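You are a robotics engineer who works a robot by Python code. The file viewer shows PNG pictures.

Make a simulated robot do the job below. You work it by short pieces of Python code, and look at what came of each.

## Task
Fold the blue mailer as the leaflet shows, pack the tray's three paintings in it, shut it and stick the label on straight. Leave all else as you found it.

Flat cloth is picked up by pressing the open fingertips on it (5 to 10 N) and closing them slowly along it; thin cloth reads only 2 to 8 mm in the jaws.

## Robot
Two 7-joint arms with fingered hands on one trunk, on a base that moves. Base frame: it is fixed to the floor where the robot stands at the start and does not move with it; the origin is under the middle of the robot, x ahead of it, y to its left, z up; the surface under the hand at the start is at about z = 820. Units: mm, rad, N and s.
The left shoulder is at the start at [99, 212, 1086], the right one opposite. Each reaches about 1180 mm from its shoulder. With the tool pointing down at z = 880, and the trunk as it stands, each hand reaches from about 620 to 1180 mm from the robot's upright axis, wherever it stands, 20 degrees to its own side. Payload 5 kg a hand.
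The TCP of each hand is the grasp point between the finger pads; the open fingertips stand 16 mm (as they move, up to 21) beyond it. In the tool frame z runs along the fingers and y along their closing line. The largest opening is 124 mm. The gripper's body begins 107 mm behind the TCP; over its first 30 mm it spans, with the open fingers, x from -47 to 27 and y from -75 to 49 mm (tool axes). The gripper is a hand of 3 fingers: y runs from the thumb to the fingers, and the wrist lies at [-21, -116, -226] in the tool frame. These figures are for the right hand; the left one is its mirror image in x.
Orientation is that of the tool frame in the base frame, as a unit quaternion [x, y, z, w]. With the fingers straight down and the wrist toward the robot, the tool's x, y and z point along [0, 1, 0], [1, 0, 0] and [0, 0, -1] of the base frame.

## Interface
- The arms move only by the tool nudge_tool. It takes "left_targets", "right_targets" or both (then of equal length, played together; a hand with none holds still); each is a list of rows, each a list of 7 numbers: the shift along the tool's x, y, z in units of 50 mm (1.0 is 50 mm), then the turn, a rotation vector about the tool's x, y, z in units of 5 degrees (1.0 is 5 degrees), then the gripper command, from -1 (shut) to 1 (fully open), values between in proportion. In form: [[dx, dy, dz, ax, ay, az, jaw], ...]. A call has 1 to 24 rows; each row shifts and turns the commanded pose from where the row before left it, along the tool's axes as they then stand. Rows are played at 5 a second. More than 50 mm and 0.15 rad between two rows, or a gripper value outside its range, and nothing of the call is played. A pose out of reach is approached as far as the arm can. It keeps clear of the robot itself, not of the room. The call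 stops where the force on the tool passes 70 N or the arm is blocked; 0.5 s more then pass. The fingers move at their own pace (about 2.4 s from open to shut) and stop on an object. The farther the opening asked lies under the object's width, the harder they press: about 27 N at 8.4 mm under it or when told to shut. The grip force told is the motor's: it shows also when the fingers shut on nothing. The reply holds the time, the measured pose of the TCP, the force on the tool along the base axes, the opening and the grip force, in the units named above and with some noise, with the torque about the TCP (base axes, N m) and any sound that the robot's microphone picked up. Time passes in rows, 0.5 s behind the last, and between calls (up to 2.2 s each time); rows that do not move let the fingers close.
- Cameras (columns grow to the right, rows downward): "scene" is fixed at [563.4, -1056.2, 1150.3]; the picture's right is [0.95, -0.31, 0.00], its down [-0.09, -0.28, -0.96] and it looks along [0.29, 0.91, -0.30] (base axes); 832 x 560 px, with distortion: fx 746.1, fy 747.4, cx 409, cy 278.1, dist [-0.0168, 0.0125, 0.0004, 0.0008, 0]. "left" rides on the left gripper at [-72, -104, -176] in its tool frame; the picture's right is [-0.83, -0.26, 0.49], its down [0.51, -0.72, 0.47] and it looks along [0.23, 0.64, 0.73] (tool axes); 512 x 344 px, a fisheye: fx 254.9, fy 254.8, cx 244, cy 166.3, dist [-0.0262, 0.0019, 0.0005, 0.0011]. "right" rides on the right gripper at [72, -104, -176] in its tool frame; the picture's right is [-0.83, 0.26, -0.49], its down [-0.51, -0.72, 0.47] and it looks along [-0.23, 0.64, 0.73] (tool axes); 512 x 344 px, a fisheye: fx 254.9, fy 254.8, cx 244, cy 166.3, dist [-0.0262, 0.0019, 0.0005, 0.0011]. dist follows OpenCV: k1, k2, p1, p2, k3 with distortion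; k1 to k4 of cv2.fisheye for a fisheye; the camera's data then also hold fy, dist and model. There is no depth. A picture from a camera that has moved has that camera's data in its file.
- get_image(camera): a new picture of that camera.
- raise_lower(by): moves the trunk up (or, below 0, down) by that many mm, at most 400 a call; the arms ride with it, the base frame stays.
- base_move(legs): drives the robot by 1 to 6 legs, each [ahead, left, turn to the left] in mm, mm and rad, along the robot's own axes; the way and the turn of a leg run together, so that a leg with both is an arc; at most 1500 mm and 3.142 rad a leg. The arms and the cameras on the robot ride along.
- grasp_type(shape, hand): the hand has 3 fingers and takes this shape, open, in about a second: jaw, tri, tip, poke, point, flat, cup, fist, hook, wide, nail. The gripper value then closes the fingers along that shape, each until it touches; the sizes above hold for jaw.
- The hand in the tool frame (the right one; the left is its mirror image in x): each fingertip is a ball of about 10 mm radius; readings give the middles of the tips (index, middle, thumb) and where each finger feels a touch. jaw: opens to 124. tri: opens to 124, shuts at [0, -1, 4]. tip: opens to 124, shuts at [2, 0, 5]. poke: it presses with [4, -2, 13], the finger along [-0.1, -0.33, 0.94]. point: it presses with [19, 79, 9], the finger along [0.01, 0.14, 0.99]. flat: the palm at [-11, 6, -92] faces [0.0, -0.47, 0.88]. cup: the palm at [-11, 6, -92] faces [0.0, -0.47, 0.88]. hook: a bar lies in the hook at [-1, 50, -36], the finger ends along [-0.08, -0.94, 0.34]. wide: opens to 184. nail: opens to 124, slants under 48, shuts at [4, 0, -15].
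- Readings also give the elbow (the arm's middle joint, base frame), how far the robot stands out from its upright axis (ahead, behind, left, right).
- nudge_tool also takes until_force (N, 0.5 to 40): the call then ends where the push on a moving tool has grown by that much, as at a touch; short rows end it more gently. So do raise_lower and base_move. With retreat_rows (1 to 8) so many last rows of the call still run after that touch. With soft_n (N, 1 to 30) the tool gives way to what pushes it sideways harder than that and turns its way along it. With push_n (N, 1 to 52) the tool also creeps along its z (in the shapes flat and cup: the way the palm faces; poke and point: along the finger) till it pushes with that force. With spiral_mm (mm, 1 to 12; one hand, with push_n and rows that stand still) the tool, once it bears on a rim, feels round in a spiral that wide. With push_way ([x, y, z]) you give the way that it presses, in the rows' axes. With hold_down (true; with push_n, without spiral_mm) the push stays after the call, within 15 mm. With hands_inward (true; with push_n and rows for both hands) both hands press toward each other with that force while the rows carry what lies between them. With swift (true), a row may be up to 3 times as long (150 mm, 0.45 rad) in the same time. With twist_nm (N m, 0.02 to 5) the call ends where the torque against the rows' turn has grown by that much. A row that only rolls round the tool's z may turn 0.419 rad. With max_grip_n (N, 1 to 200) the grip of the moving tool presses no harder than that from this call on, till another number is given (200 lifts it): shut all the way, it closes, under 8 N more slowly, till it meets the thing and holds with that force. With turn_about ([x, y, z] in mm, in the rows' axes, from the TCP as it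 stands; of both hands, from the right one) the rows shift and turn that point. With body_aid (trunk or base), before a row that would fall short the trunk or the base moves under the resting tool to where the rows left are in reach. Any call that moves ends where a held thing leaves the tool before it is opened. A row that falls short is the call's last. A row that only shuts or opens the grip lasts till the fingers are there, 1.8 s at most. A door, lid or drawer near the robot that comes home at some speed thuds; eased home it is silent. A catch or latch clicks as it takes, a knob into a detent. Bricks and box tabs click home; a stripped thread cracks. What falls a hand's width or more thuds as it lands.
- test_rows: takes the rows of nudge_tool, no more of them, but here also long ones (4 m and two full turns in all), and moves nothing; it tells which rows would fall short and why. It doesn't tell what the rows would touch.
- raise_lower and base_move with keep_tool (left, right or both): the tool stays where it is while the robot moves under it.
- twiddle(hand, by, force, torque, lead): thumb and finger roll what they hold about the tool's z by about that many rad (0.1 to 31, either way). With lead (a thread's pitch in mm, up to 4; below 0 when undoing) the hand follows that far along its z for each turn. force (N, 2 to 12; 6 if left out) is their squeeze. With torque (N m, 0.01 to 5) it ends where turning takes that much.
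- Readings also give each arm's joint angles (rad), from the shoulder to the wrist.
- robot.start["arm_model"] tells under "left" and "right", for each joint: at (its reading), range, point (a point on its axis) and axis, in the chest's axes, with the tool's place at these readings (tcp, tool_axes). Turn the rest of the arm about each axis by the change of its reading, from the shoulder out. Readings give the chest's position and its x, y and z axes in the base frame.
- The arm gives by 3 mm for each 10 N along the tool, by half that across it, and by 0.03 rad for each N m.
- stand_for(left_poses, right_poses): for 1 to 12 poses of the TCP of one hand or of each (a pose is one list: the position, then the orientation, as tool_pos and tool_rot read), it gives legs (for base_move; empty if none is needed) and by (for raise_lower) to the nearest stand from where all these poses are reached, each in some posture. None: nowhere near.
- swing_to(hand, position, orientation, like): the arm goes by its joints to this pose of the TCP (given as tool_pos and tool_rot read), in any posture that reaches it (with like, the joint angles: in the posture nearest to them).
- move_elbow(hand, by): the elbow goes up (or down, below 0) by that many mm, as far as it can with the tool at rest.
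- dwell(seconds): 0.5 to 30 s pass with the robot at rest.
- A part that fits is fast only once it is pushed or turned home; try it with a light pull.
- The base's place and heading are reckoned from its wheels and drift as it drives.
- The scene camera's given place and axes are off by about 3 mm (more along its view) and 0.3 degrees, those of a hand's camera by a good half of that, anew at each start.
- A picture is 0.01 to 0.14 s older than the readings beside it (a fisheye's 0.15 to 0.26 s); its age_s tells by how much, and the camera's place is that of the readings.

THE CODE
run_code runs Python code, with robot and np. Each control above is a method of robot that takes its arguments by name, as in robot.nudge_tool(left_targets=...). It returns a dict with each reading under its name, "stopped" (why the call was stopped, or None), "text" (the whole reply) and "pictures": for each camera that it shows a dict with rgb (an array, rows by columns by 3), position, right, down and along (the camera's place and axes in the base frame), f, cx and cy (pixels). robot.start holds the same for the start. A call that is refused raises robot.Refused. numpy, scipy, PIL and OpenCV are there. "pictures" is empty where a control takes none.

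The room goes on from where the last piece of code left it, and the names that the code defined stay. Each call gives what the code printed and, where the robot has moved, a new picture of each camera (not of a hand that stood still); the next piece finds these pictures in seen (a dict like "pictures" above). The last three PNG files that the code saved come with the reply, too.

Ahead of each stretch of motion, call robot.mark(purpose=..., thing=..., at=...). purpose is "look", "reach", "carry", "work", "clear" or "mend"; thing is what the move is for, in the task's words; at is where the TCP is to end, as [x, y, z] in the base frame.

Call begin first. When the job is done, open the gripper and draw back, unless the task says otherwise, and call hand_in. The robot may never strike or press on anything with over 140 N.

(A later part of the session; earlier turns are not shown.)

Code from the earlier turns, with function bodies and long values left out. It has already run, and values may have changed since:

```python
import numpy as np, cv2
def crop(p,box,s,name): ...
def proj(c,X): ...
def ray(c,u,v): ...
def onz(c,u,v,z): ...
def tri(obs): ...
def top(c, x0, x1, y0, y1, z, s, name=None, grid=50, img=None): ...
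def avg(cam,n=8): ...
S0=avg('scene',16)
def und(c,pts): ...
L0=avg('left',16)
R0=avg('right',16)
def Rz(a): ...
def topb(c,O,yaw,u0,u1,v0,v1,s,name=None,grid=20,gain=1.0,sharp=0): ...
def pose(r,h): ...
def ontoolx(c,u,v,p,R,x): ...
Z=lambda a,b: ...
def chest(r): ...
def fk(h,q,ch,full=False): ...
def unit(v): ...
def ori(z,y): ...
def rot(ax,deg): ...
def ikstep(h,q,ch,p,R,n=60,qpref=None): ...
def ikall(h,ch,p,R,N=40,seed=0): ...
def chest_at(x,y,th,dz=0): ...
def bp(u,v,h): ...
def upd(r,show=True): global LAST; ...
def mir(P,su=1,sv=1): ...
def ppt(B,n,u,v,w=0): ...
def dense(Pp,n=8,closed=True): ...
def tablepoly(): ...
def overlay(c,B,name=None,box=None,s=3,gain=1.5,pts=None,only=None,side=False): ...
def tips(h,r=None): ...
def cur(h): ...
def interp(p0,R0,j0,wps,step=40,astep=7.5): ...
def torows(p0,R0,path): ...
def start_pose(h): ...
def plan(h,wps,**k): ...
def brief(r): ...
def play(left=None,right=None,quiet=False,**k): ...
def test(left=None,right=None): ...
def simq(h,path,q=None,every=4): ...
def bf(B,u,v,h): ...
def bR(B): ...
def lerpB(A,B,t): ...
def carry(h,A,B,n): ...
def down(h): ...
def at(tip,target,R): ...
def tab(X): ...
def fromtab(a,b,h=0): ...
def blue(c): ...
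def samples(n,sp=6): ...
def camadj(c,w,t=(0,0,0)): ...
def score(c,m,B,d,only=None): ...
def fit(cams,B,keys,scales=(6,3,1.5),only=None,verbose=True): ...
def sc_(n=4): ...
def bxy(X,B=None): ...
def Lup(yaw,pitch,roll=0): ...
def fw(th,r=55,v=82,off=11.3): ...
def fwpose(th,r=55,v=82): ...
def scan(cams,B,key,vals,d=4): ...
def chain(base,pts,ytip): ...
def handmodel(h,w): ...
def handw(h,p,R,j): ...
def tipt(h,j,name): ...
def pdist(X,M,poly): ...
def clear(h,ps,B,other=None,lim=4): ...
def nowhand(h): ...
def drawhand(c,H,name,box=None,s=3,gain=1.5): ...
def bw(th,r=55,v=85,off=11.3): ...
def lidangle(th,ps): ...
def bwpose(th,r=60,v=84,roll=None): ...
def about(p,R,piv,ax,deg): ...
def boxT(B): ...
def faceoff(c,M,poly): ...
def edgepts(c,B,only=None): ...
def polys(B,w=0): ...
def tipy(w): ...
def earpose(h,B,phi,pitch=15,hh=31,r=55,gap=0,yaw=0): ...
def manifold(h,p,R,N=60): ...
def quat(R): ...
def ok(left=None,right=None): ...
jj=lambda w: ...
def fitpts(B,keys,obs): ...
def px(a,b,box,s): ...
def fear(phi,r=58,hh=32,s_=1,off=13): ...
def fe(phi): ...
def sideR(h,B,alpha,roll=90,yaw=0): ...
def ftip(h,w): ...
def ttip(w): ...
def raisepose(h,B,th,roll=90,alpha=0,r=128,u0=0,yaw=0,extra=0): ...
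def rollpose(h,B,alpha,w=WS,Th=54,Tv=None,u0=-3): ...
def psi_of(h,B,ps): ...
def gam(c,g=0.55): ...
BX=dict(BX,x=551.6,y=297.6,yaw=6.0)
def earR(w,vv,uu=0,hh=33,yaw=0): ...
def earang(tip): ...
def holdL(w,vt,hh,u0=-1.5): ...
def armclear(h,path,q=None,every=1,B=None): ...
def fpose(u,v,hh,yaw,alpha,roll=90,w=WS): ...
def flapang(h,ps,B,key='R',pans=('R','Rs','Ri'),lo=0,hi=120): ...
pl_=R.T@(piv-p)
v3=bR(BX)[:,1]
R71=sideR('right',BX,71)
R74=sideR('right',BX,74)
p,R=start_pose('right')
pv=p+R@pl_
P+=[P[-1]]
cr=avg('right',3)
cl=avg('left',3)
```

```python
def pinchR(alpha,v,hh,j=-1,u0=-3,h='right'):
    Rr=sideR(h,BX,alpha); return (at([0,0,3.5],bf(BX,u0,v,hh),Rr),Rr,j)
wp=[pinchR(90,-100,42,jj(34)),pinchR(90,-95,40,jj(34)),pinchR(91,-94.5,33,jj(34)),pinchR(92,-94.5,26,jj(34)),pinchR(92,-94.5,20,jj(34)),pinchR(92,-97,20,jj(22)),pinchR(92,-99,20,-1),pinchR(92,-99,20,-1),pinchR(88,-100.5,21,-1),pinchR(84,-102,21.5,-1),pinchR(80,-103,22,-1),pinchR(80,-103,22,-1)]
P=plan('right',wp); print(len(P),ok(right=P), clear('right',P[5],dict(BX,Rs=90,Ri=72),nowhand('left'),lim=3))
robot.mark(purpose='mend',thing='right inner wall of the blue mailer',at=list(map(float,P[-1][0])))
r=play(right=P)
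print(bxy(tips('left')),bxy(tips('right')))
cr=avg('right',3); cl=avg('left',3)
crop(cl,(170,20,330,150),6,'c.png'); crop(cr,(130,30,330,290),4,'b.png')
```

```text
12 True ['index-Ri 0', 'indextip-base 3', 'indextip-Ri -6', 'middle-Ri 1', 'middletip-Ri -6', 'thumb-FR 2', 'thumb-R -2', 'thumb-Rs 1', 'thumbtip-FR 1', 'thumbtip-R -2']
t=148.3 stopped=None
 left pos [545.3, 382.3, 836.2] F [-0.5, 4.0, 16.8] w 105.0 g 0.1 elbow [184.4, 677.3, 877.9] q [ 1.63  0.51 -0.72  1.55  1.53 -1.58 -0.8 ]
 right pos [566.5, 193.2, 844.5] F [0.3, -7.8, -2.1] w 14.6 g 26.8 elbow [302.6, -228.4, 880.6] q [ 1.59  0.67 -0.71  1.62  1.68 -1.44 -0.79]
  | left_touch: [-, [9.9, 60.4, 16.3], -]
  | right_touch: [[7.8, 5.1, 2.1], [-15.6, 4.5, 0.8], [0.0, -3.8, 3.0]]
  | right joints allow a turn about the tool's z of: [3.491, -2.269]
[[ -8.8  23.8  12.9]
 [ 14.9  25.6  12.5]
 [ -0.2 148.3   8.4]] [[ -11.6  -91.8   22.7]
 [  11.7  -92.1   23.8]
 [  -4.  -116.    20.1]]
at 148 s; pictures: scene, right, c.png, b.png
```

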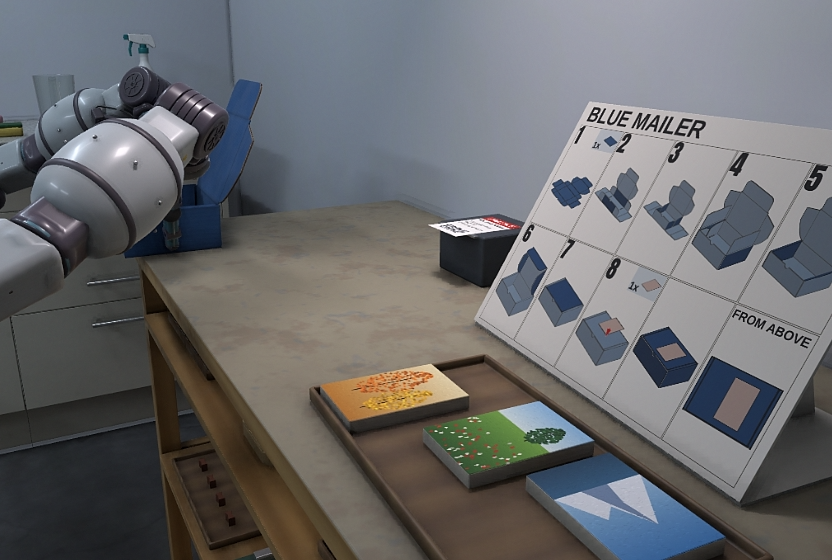

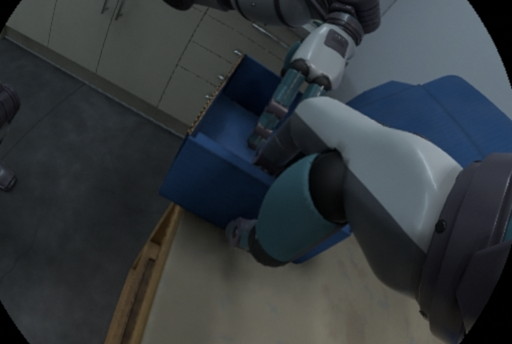

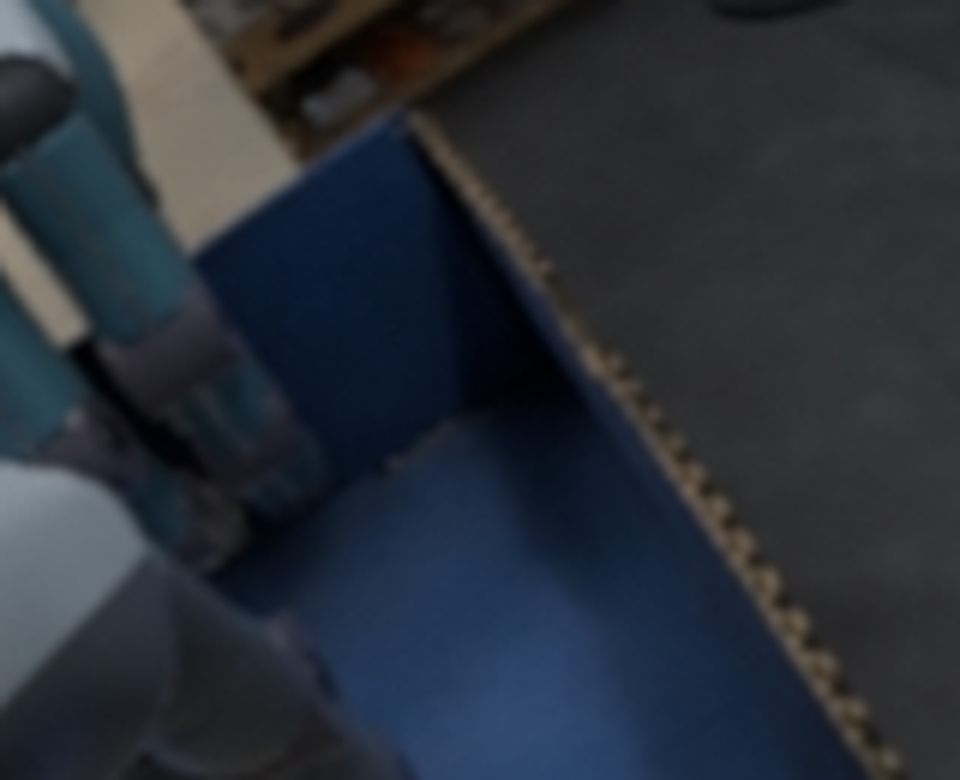

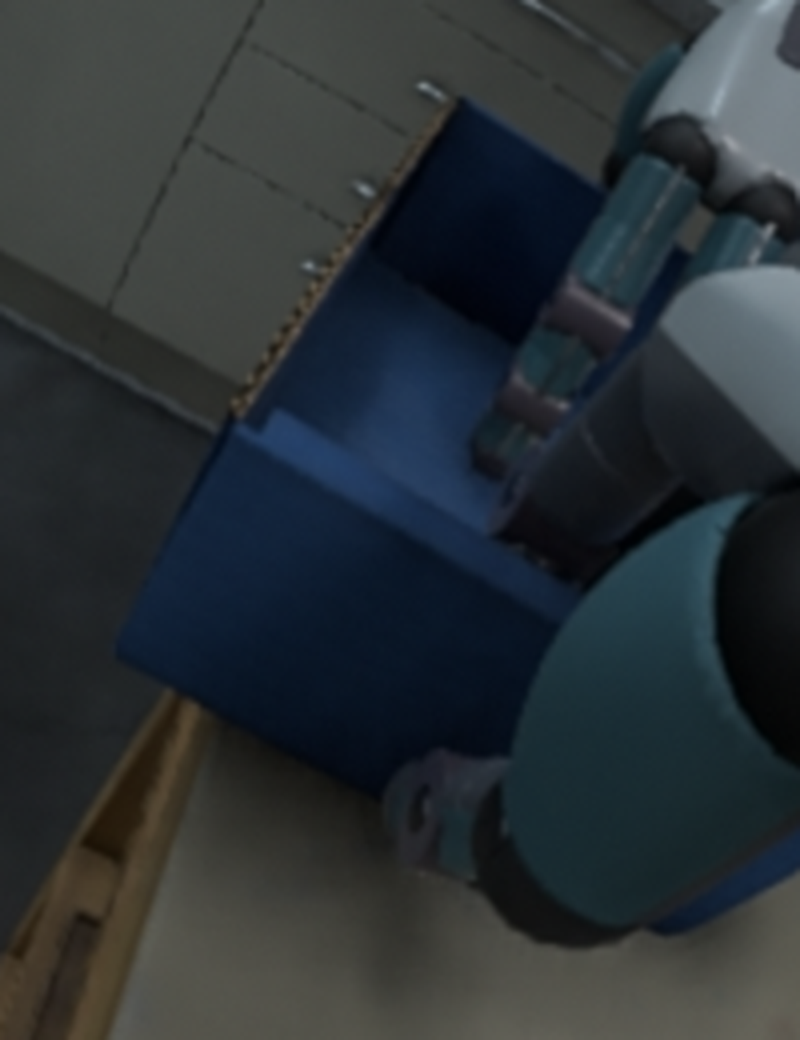

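```python
wp=[pinchR(84,-104.5,21),pinchR(88,-105.5,19.5),pinchR(92,-105.5,18),pinchR(92,-105.5,18)]
P=plan('right',wp)
robot.mark(purpose='work',thing='right inner wall of the blue mailer',at=list(map(float,P[-1][0])))
r=play(right=P)
print(bxy(tips('left')),bxy(tips('right')))
cr=avg('right',3); cl=avg('left',3); cs=sc_(3)
crop(cl,(170,20,330,150),6,'c.png'); crop(cr,(130,30,330,290),4,'b.png')
```

```text
t=149.4 stopped=None
 left pos [545.5, 383.4, 835.9] F [-0.3, 6.5, 15.5] w 105.6 g 0.2 elbow [183.4, 680.4, 877.6] q [ 1.63  0.51 -0.72  1.55  1.53 -1.58 -0.8 ]
 right pos [566.5, 193.5, 844.1] F [1.6, -1.9, 2.6] w 12.7 g 26.8 elbow [321.7, -215.1, 909.9] q [ 1.68  0.64 -0.8   1.63  1.57 -1.53 -0.71]
  | left_touch: [-, [9.7, 63.3, 16.3], -]
  | right_touch: [[8.7, 4.9, 3.7], [-15.2, 4.8, 1.6], [1.0, -3.3, 2.3]]
  | right joints allow a turn about the tool's z of: [3.491, -2.443]
  | heard: click, click
[[ -8.4  24.9  12.5]
 [ 15.5  24.3  12.5]
 [ -0.  149.3   8.2]] [[ -11.5  -92.    19.8]
 [  10.5  -91.9   21.3]
 [  -4.1 -116.8   21.3]]
at 149 s; pictures: scene, right, c.png, b.png
```

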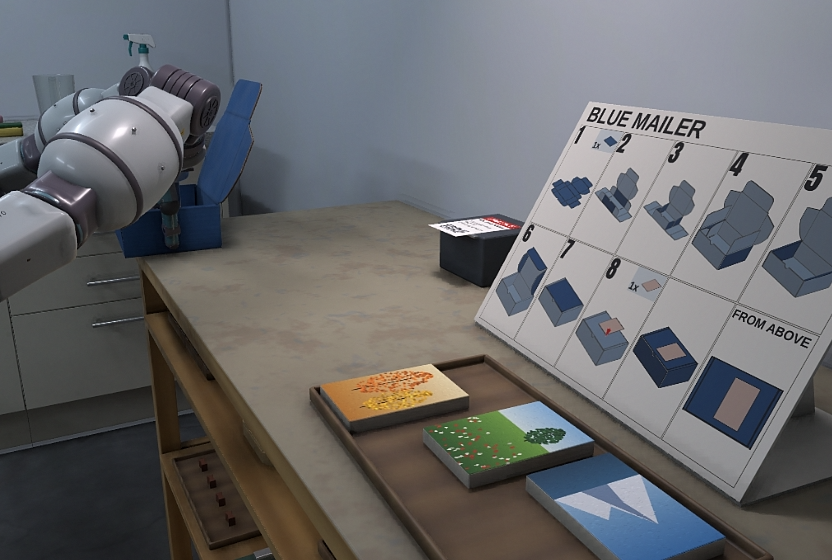

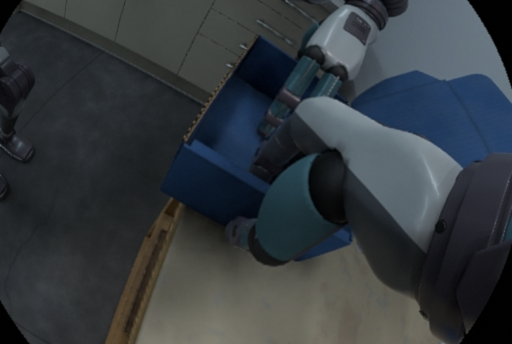

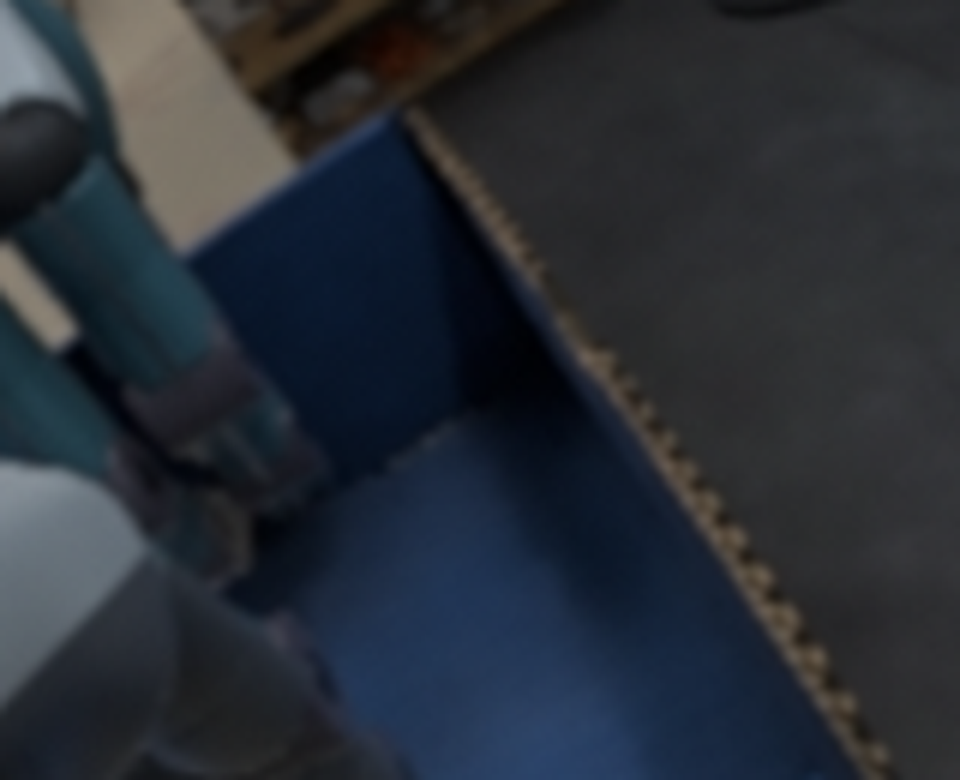

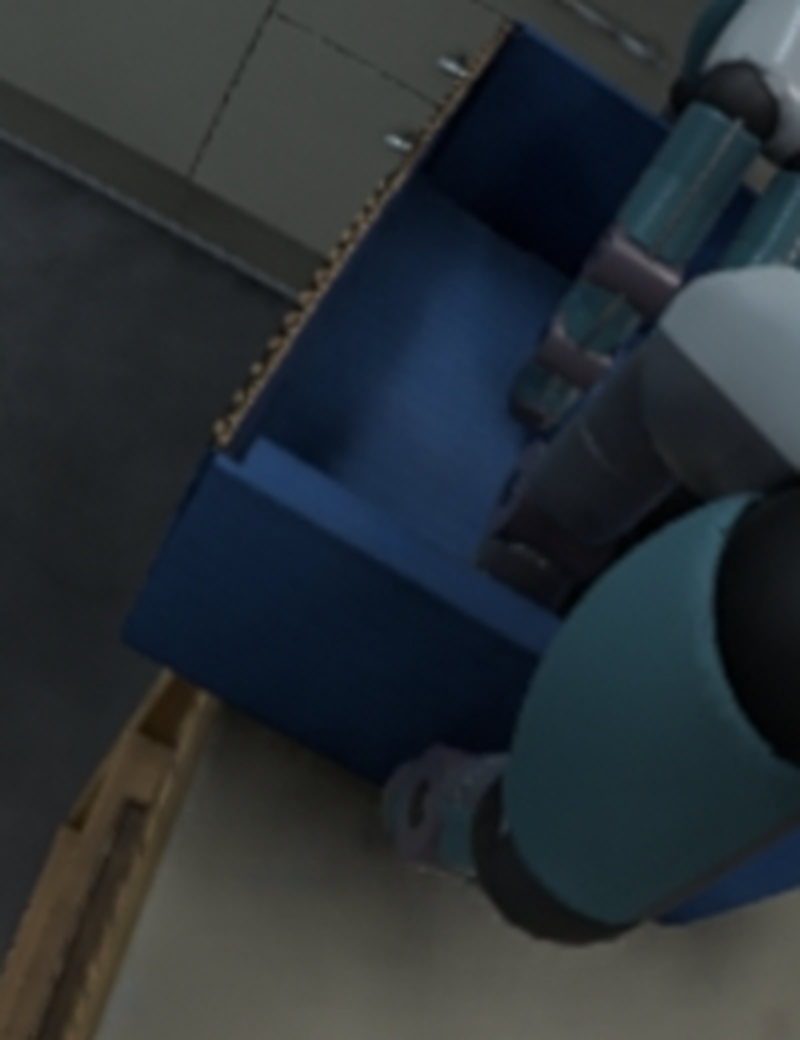

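```python
cs=sc_(12)
crop(cs,(295,340,745,560),3.5,'a.png')
crop(cs,(415,200,535,295),10,'b.png')
print(S0.keys() if isinstance(S0,dict) else type(S0))
crop(R0,(0,0,512,344),3,'c.png')
print(R0['position'],L0['position'])
```

```text
dict_keys(['position', 'right', 'down', 'along', 'f', 'cx', 'cy', 'fy', 'dist', 'model', 'age_s', 'rgb'])
[ 660.7 -103.6 1208.5] [ 440.6  408.8 1205.3]
at 149 s; pictures: a.png, b.png, c.png
```

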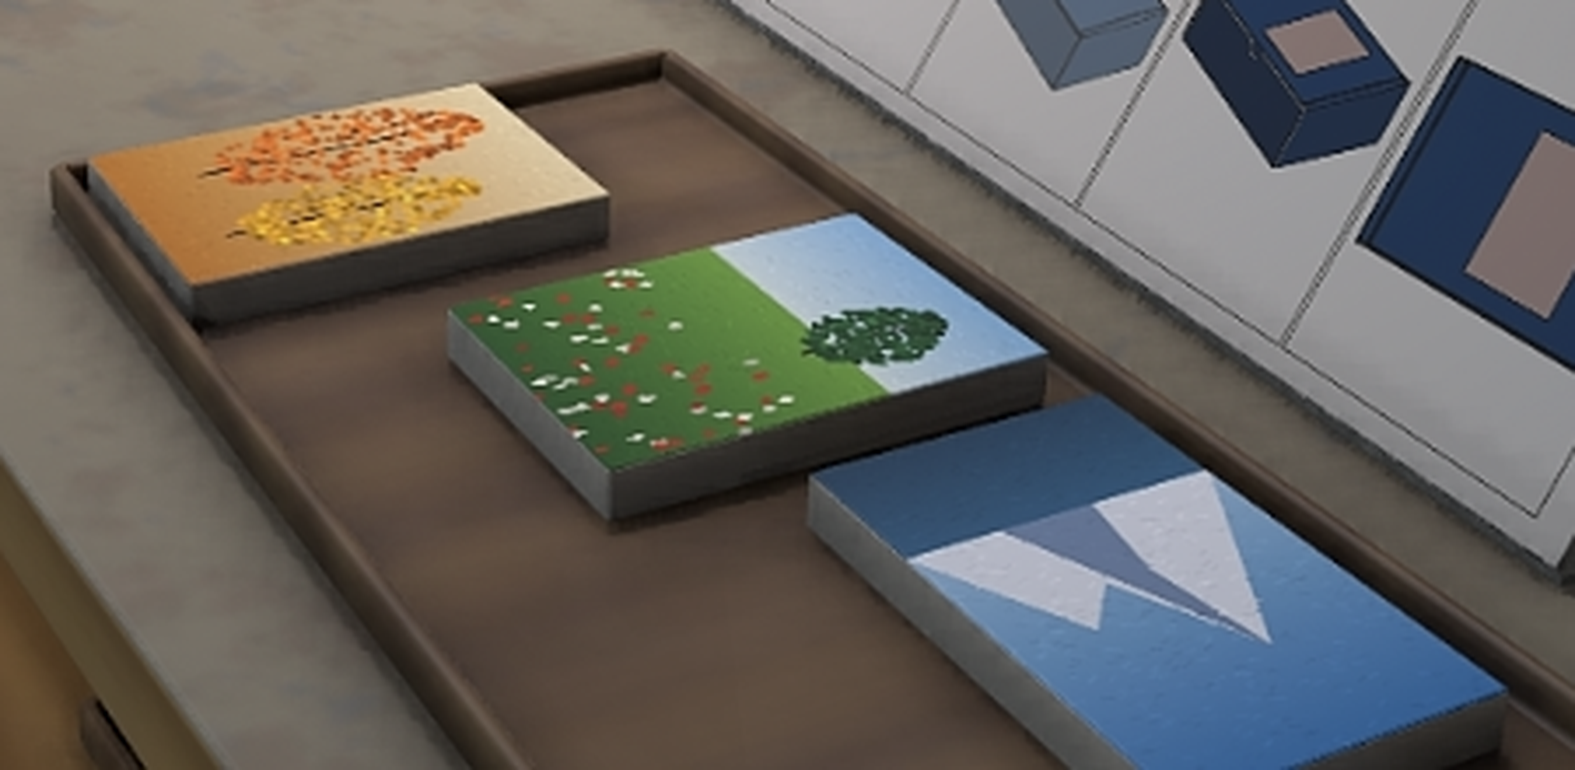

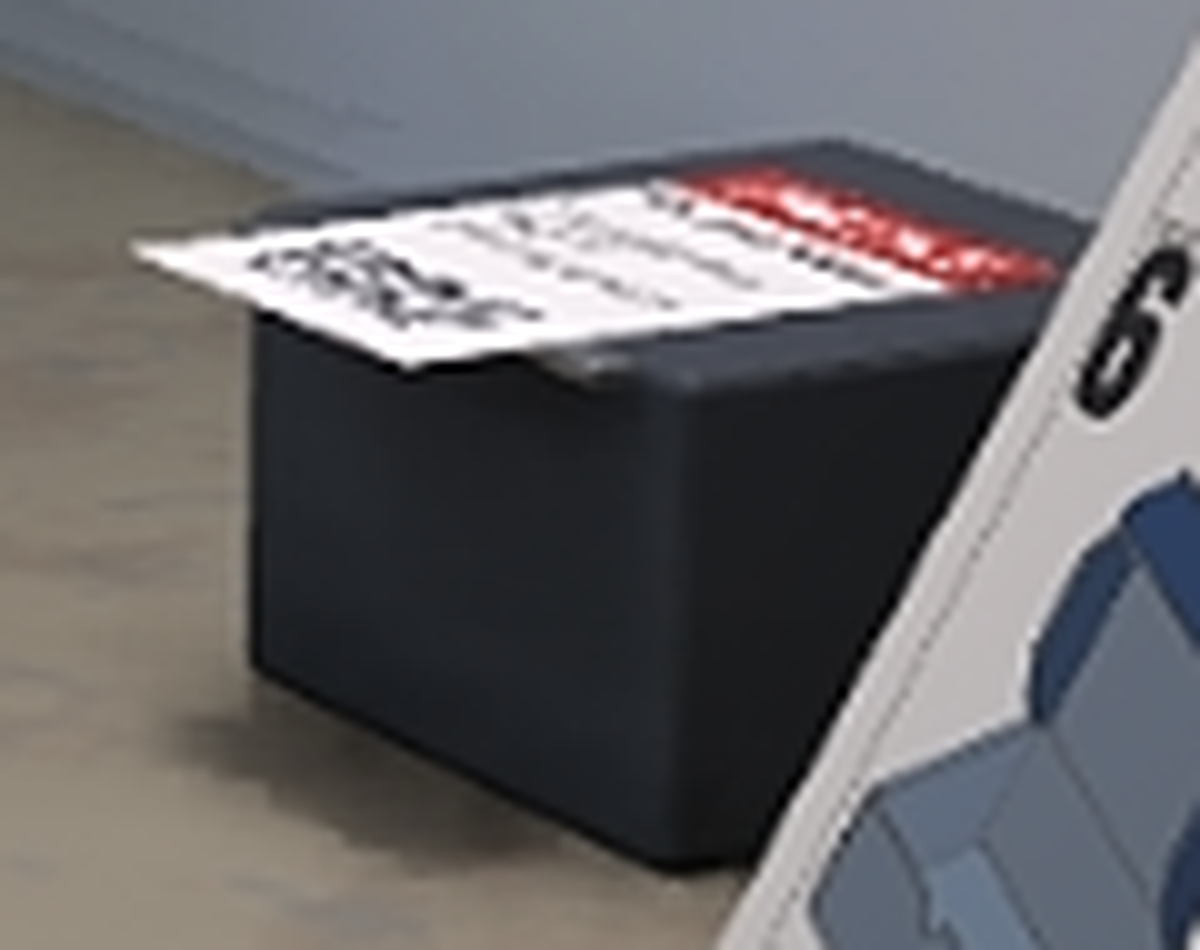

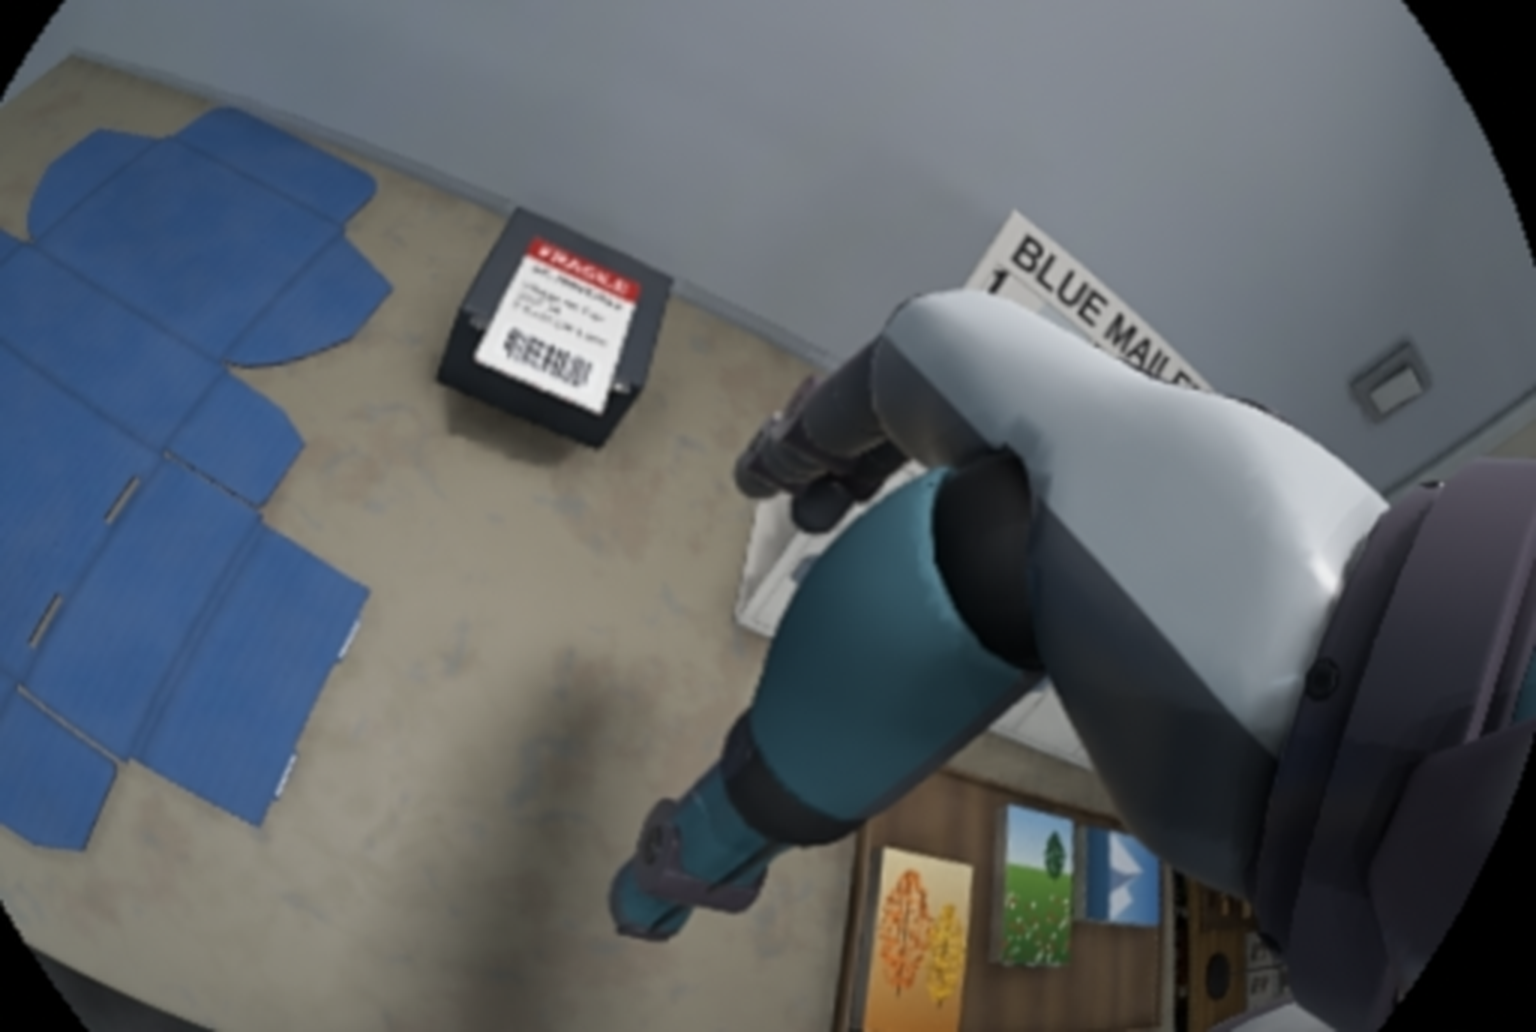

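```python
A_=lambda x,y:(295+(x+.5)/3.5-.5,340+(y+.5)/3.5-.5)
C_=lambda x,y:((x+.5)/3-.5,(y+.5)/3-.5)
B_=lambda x,y:(415+(x+.5)/10-.5,200+(y+.5)/10-.5)
for nm,a,c in [('aut back-left',(478,83),(883,848)),('aut back-right',(608,194),(972,865)),('mead BL',(857,212),(1008,803)),('mead BR',(1048,352),(1075,822)),('mead FR',(610,472),(1068,966)),('mead FL',(447,307),(1003,964)),('mount BL',(1102,393),(1087,826)),('mount FL',(808,473),(1087,920))]:
    X,e=tri([(cs,*A_(*a)),(R0,*C_(*c))]); print(nm,X.round(1),e)
for nm,a,c in [('label FL',(128,246),(475,359)),('label FR',(412,370),(602,412)),('label BL',(765,162),(536,237)),('label BR',(1068,272),(641,286)),('block FL bottom',(252,668),(440,380)),('block FR bottom',(678,878),(598,447)),('block BL top',(835,138),(518,207))]:
    X,e=tri([(cs,*B_(*a)),(R0,*C_(*c))]); print(nm,X.round(1),e)
```

```text
aut back-left [ 807.9 -391.6  834.8] [array([-1.2,  0.7]), array([ 0.4, -0.6])]
aut back-right [ 817.5 -470.7  835.3] [array([ 0., -0.]), array([-0.,  0.])]
mead BL [ 875.8 -500.6  834.6] [array([-0.6,  0.4]), array([ 0.2, -0.3])]
mead BR [ 883.5 -582.5  836.3] [array([-0.1,  0.1]), array([ 0., -0.])]
mead FR [ 764.8 -595.9  834.9] [array([-0.9,  0.5]), array([ 0.2, -0.3])]
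mead FL [ 754.3 -517.7  836.3] [array([-0.9,  0.4]), array([ 0.2, -0.4])]
mount BL [ 885.9 -601.5  835.2] [array([-0.5,  0.4]), array([ 0.1, -0.2])]
mount FL [ 805.4 -611.7  836.3] [array([-0.3,  0.2]), array([ 0. , -0.1])]
label FL [929.  -40.  893.1] [array([-1. ,  0.8]), array([ 0.7, -0.9])]
label FR [ 944.8 -114.9  891.4] [array([-0.7,  0.6]), array([ 0.5, -0.6])]
label BL [1042.   -19.   893.4] [array([-0.7,  0.8]), array([ 0.6, -0.7])]
label BR [1056.7  -94.2  892.1] [array([-0.7,  0.8]), array([ 0.5, -0.6])]
block FL bottom [960.  -15.1 818.8] [array([-0.4,  0.3]), array([ 0.2, -0.3])]
block FR bottom [ 982.8 -126.8  816.7] [array([-0.6,  0.5]), array([ 0.3, -0.4])]
block BL top [1065.3    6.5  889.6] [array([-1. ,  1.2]), array([ 0.8, -1. ])]
at 149 s; pictures: none, as the robot has not moved
```

```python
PT={}
for nm,pts in [('autumn',[(88,158),(478,83),(608,194),(192,287)]),('meadow',[(447,307),(857,212),(1048,352),(610,472)]),('mount',[(808,473),(1102,393),(1507,688)])]:
    Q=np.array([onz(cs,*A_(*p),835.5) for p in pts]); PT[nm]=Q
    print(nm,Q[:,:2].round(1).tolist(),[ (round(np.linalg.norm(Q[(i+1)%len(Q)]-Q[i]),1), round(np.degrees(np.arctan2(*(Q[(i+1)%len(Q)]-Q[i])[1::-1])),1)) for i in range(len(Q))])
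def depth_below(top_px,bot_px,z=835.5):
    X=onz(cs,*A_(*top_px),z); zs=np.arange(800,836,0.1); uv=proj(cs,np.c_[np.full_like(zs,X[0]),np.full_like(zs,X[1]),zs]); return z-zs[np.argmin(np.linalg.norm(uv-A_(*bot_px),axis=1))]
print([round(depth_below(a,b),1) for a,b in [((608,194),(608,238)),((447,307),(447,353)),((610,472),(610,521)),((1048,352),(1047,400)),((808,473),(808,527)),((1507,688),(1503,745))]])
top(cs,640,1000,-760,-330,835.5,2.6,'a.png')
print('tray rim',[onz(cs,*A_(*p),833).round(0) for p in [(52,168),(666,50),(500,770),(1575,690)]])
print('leaflet', [onz(cs,u,v,819.4).round(0) for u,v in [(474,321),(741,505)]])
top(cs,880,1120,-180,60,892.5,4,'b.png')
top(R0,880,1120,-180,60,892.5,4,'c.png')
```

```text
autumn [[689.3, -406.1], [809.0, -392.0], [817.3, -471.1], [698.7, -486.6]] [(np.float64(120.6), np.float64(6.7)), (np.float64(79.6), np.float64(-84.0)), (np.float64(119.6), np.float64(-172.6)), (np.float64(81.0), np.float64(96.7))]
meadow [[755.8, -515.9], [875.8, -501.5], [884.5, -581.2], [765.3, -596.5]] [(np.float64(120.9), np.float64(6.9)), (np.float64(80.2), np.float64(-83.8)), (np.float64(120.2), np.float64(-172.7)), (np.float64(81.1), np.float64(96.7))]
mount [[806.3, -610.4], [886.3, -601.5], [899.7, -720.2]] [(np.float64(80.5), np.float64(6.4)), (np.float64(119.4), np.float64(-83.6)), (np.float64(144.1), np.float64(130.4))]
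[np.float64(13.1), np.float64(12.7), np.float64(12.3), np.float64(12.8), np.float64(13.5), np.float64(12.8)]
tray rim [array([ 680., -404.,  833.]), array([ 874., -381.,  833.]), array([ 709., -679.,  833.]), array([ 914., -722.,  833.])]
leaflet [array([ 917., -253.,  819.]), array([ 954., -676.,  819.])]
at 149 s; pictures: a.png, b.png, c.png
```

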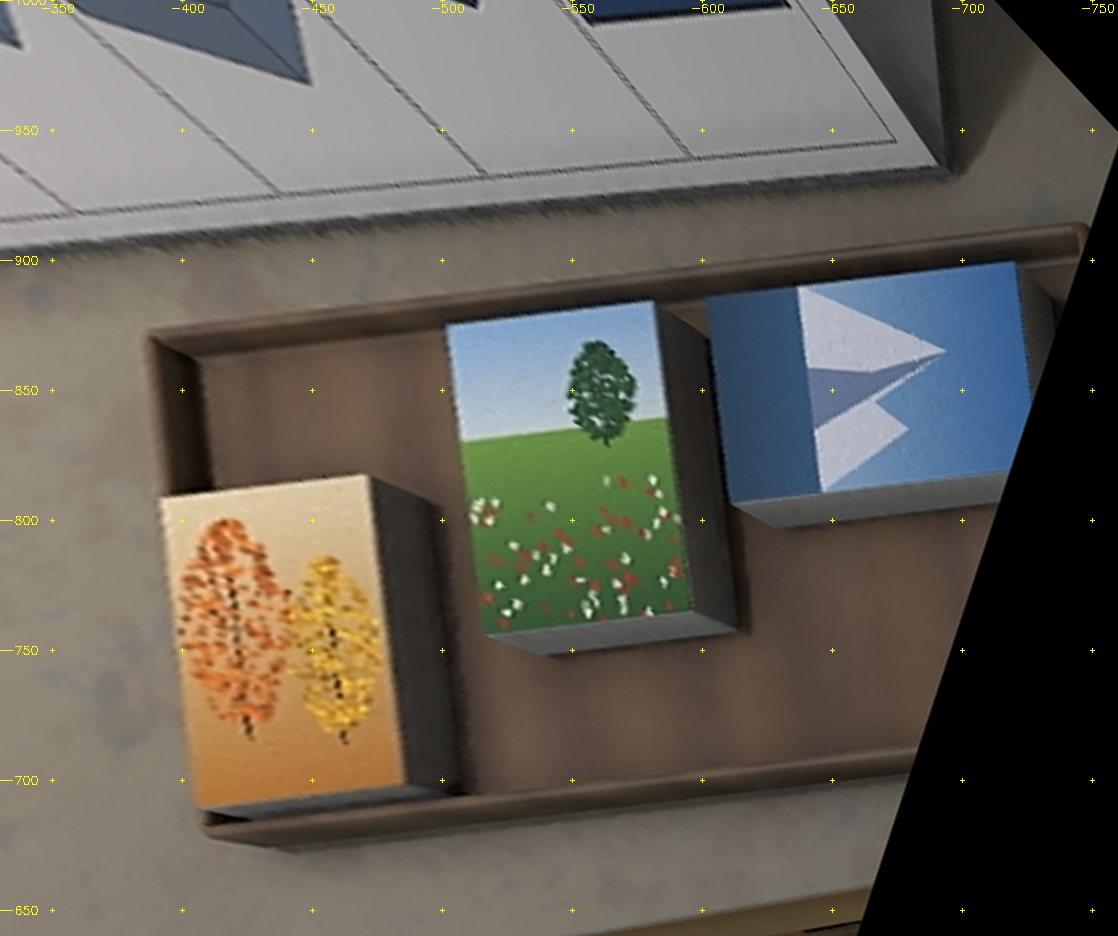

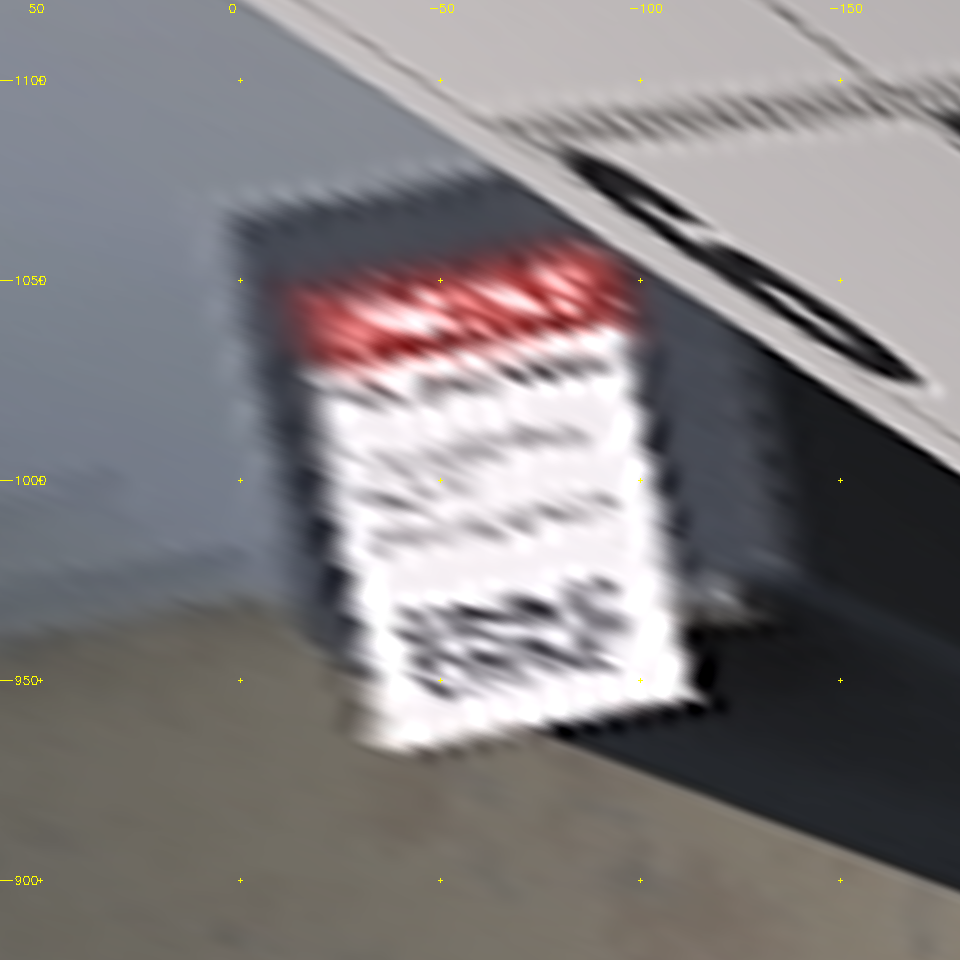

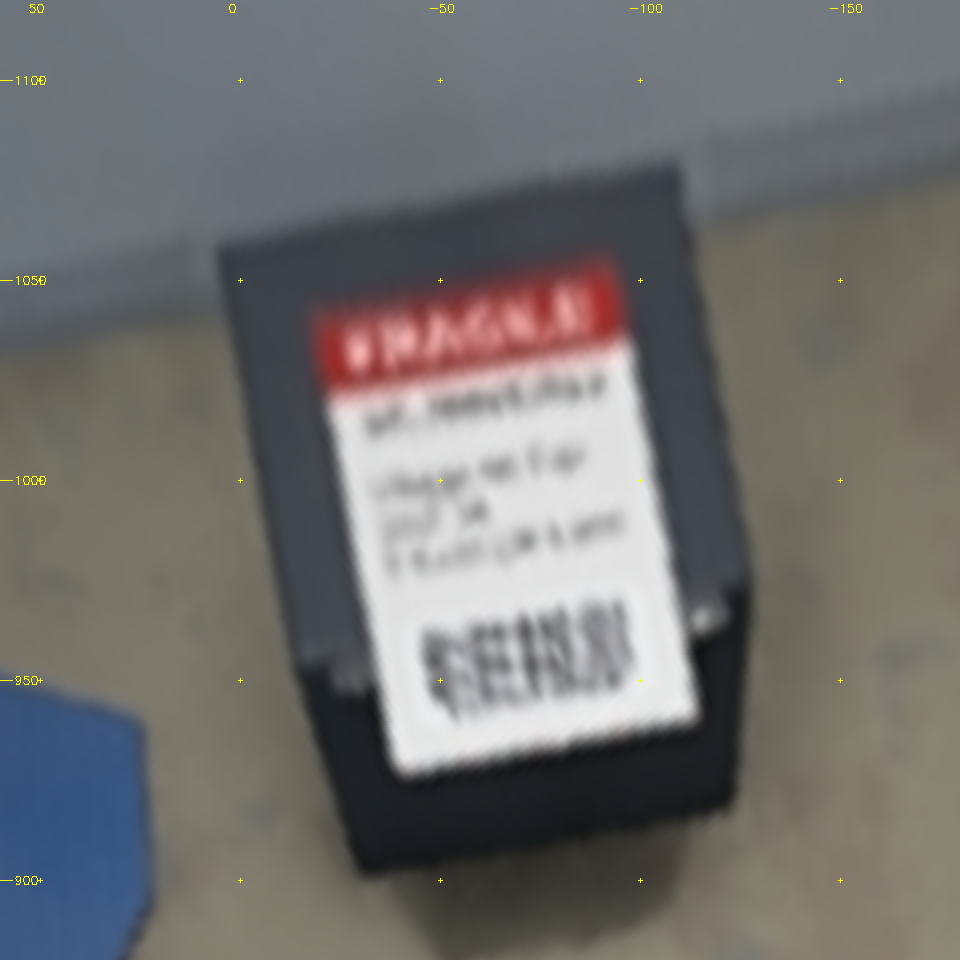

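```python
cs=sc_(24)
im=np.clip((cs['rgb']/255.)**0.6*290,0,255).astype(np.uint8)
crop(im,(300,372,380,445),14,'a.png')
crop(im,(440,345,520,400),14,'b.png')
im0=np.clip((R0['rgb']/255.)**0.7*280,0,255).astype(np.uint8)
crop(im0,(270,245,400,344),10,'c.png')
```

```text
at 149 s; pictures: a.png, b.png, c.png
```

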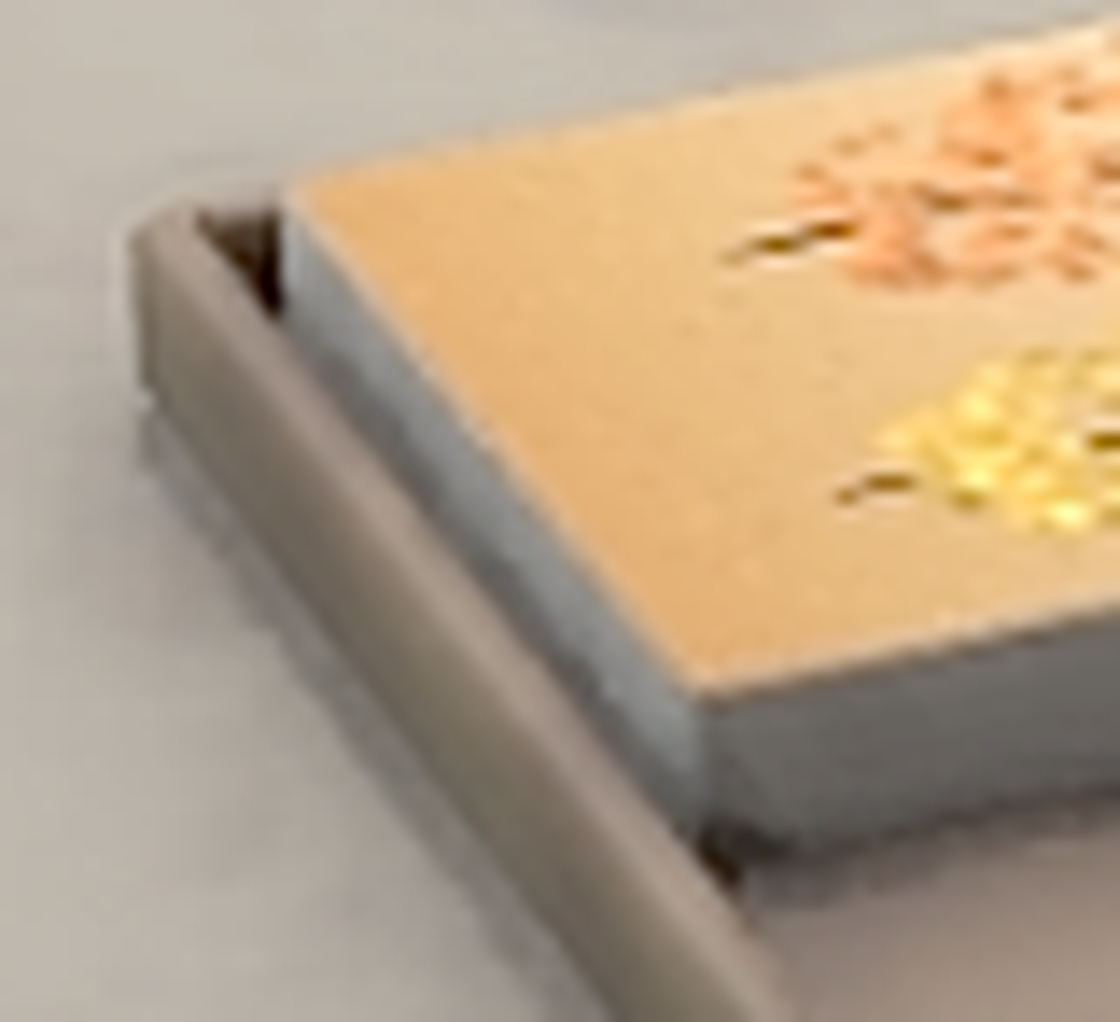

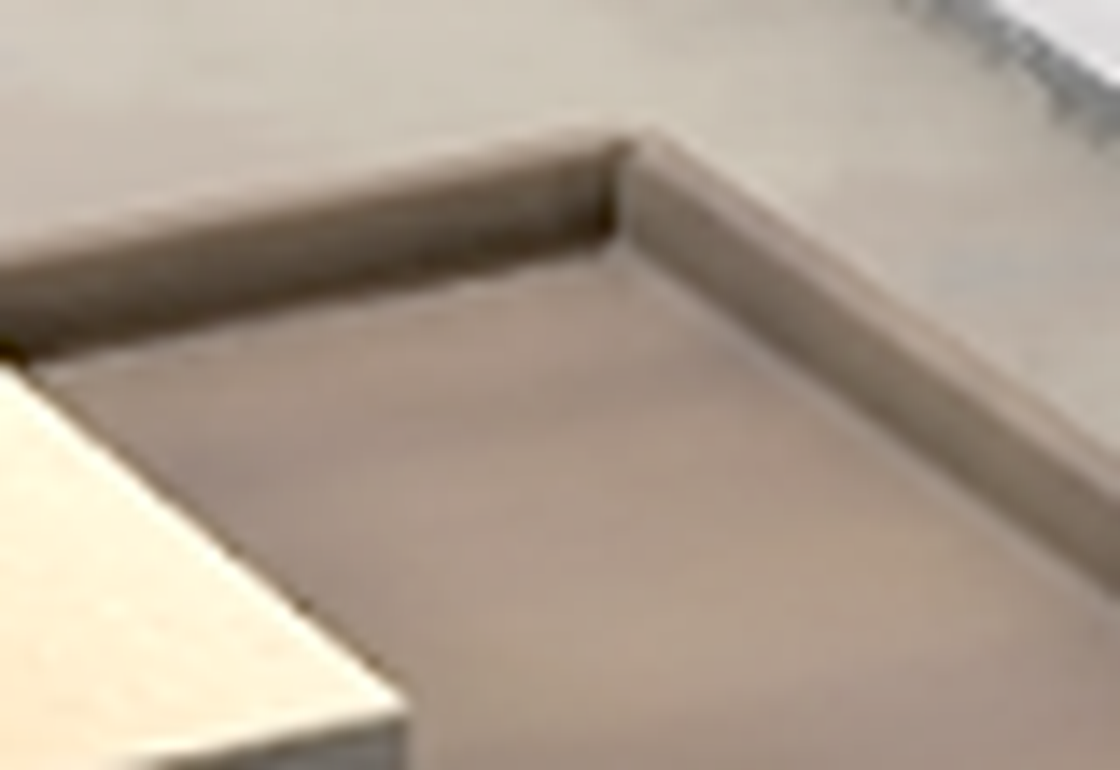

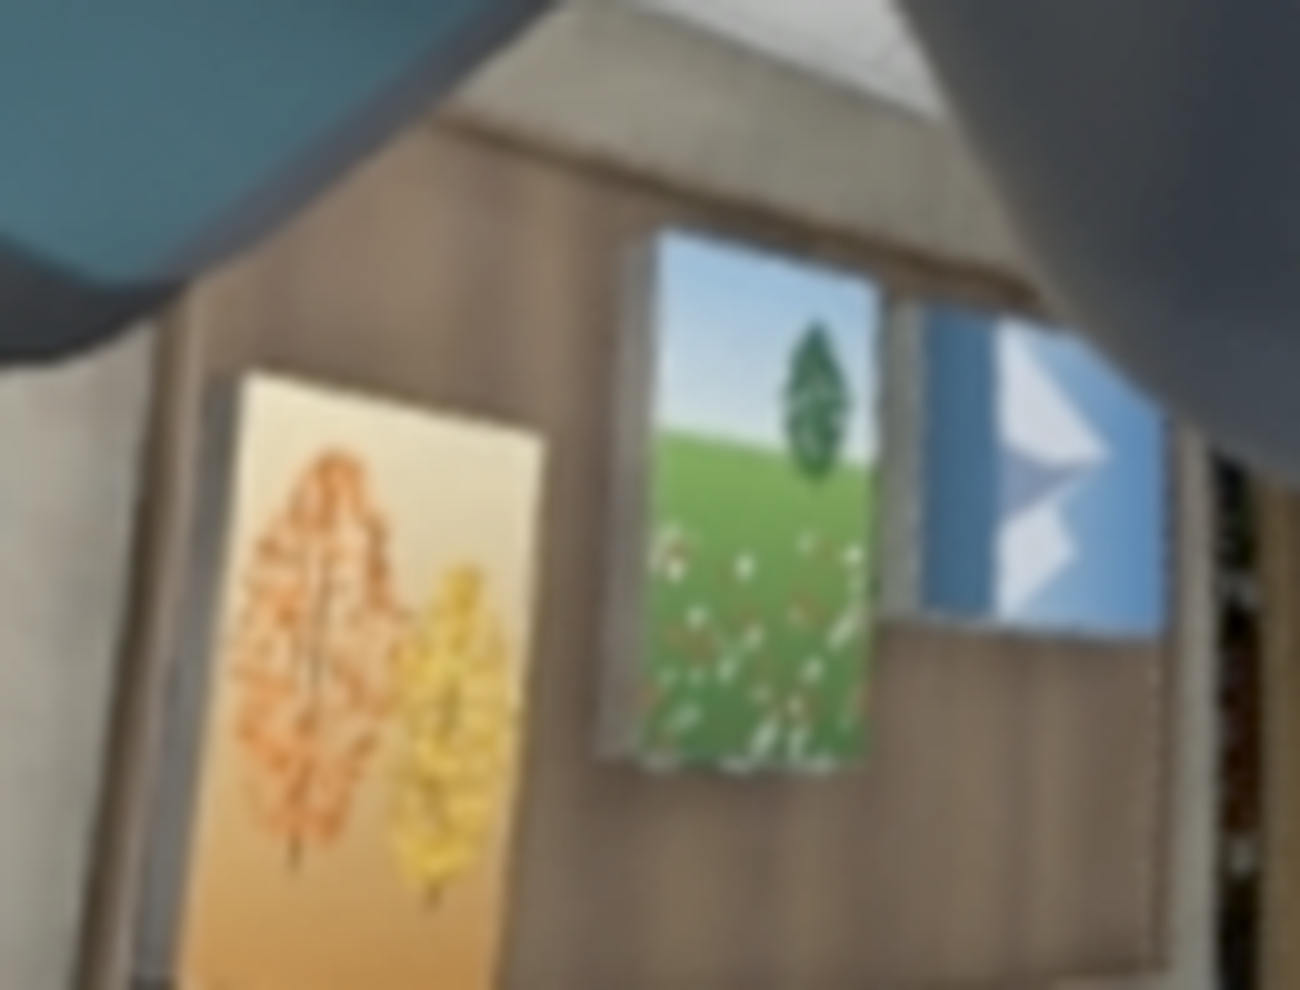

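```python
Fa=lambda x,y:(300+(x+.5)/14-.5,372+(y+.5)/14-.5)
Fb=lambda x,y:(440+(x+.5)/14-.5,345+(y+.5)/14-.5)
RY=Rz(np.radians(6.75)); O_=onz(cs,*Fb(617,245),822.7); print('inner corner BL',O_.round(1))
ty=lambda X:((np.asarray(X)-O_)@RY).round(1)
zs=np.arange(820,840,.1); uv=proj(cs,np.c_[np.full_like(zs,O_[0]),np.full_like(zs,O_[1]),zs]); print('rim z',zs[np.argmin(np.linalg.norm(uv-Fb(622,147),axis=1))])
print('floor line left',ty(onz(cs,*Fb(40,372),822.7)),'floor line back',ty(onz(cs,*Fb(1118,600),822.7)))
print('FL inner top',ty(onz(cs,*Fa(195,215),831)),'FL outer top',ty(onz(cs,*Fa(135,232),830.5)),'FL outer bottom',ty(onz(cs,*Fa(145,400),819.4)),'front inner',ty(onz(cs,*Fa(790,1000),831)))
for k,Q in PT.items(): print(k,ty(Q).tolist())
print('right rim',ty(onz(cs,*A_(1575,690),831)))
topb(cs,O_+[0,0,8.3],np.radians(6.75),-220,60,-400,30,3.4,'a.png',grid=20,gain=1.6)
topb(R0,O_+[0,0,8.3],np.radians(6.75),-220,60,-400,30,3.4,'b.png',grid=20,gain=1.3)
```

```text
inner corner BL [ 873.9 -379.2  822.7]
rim z 830.9000000000025
floor line left [-51.2  -2.    0. ] floor line back [  0.7 -68.8   0. ]
FL inner top [-190.8    2.1    8.3] FL outer top [-195.1    2.3    7.8] FL outer bottom [-195.9   -1.2   -3.3] front inner [-192.  -115.1    8.3]
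autumn [[-186.5, -5.0, 12.8], [-65.9, -5.0, 12.8], [-67.0, -84.6, 12.8], [-186.7, -86.0, 12.8]]
meadow [[-133.4, -121.9, 12.8], [-12.5, -121.6, 12.8], [-13.3, -201.8, 12.8], [-133.4, -203.0, 12.8]]
mount [[-94.3, -221.6, 12.8], [-13.9, -222.2, 12.8], [-14.5, -341.6, 12.8]]
right rim [   2.3 -343.5    8.3]
at 149 s; pictures: a.png, b.png
```

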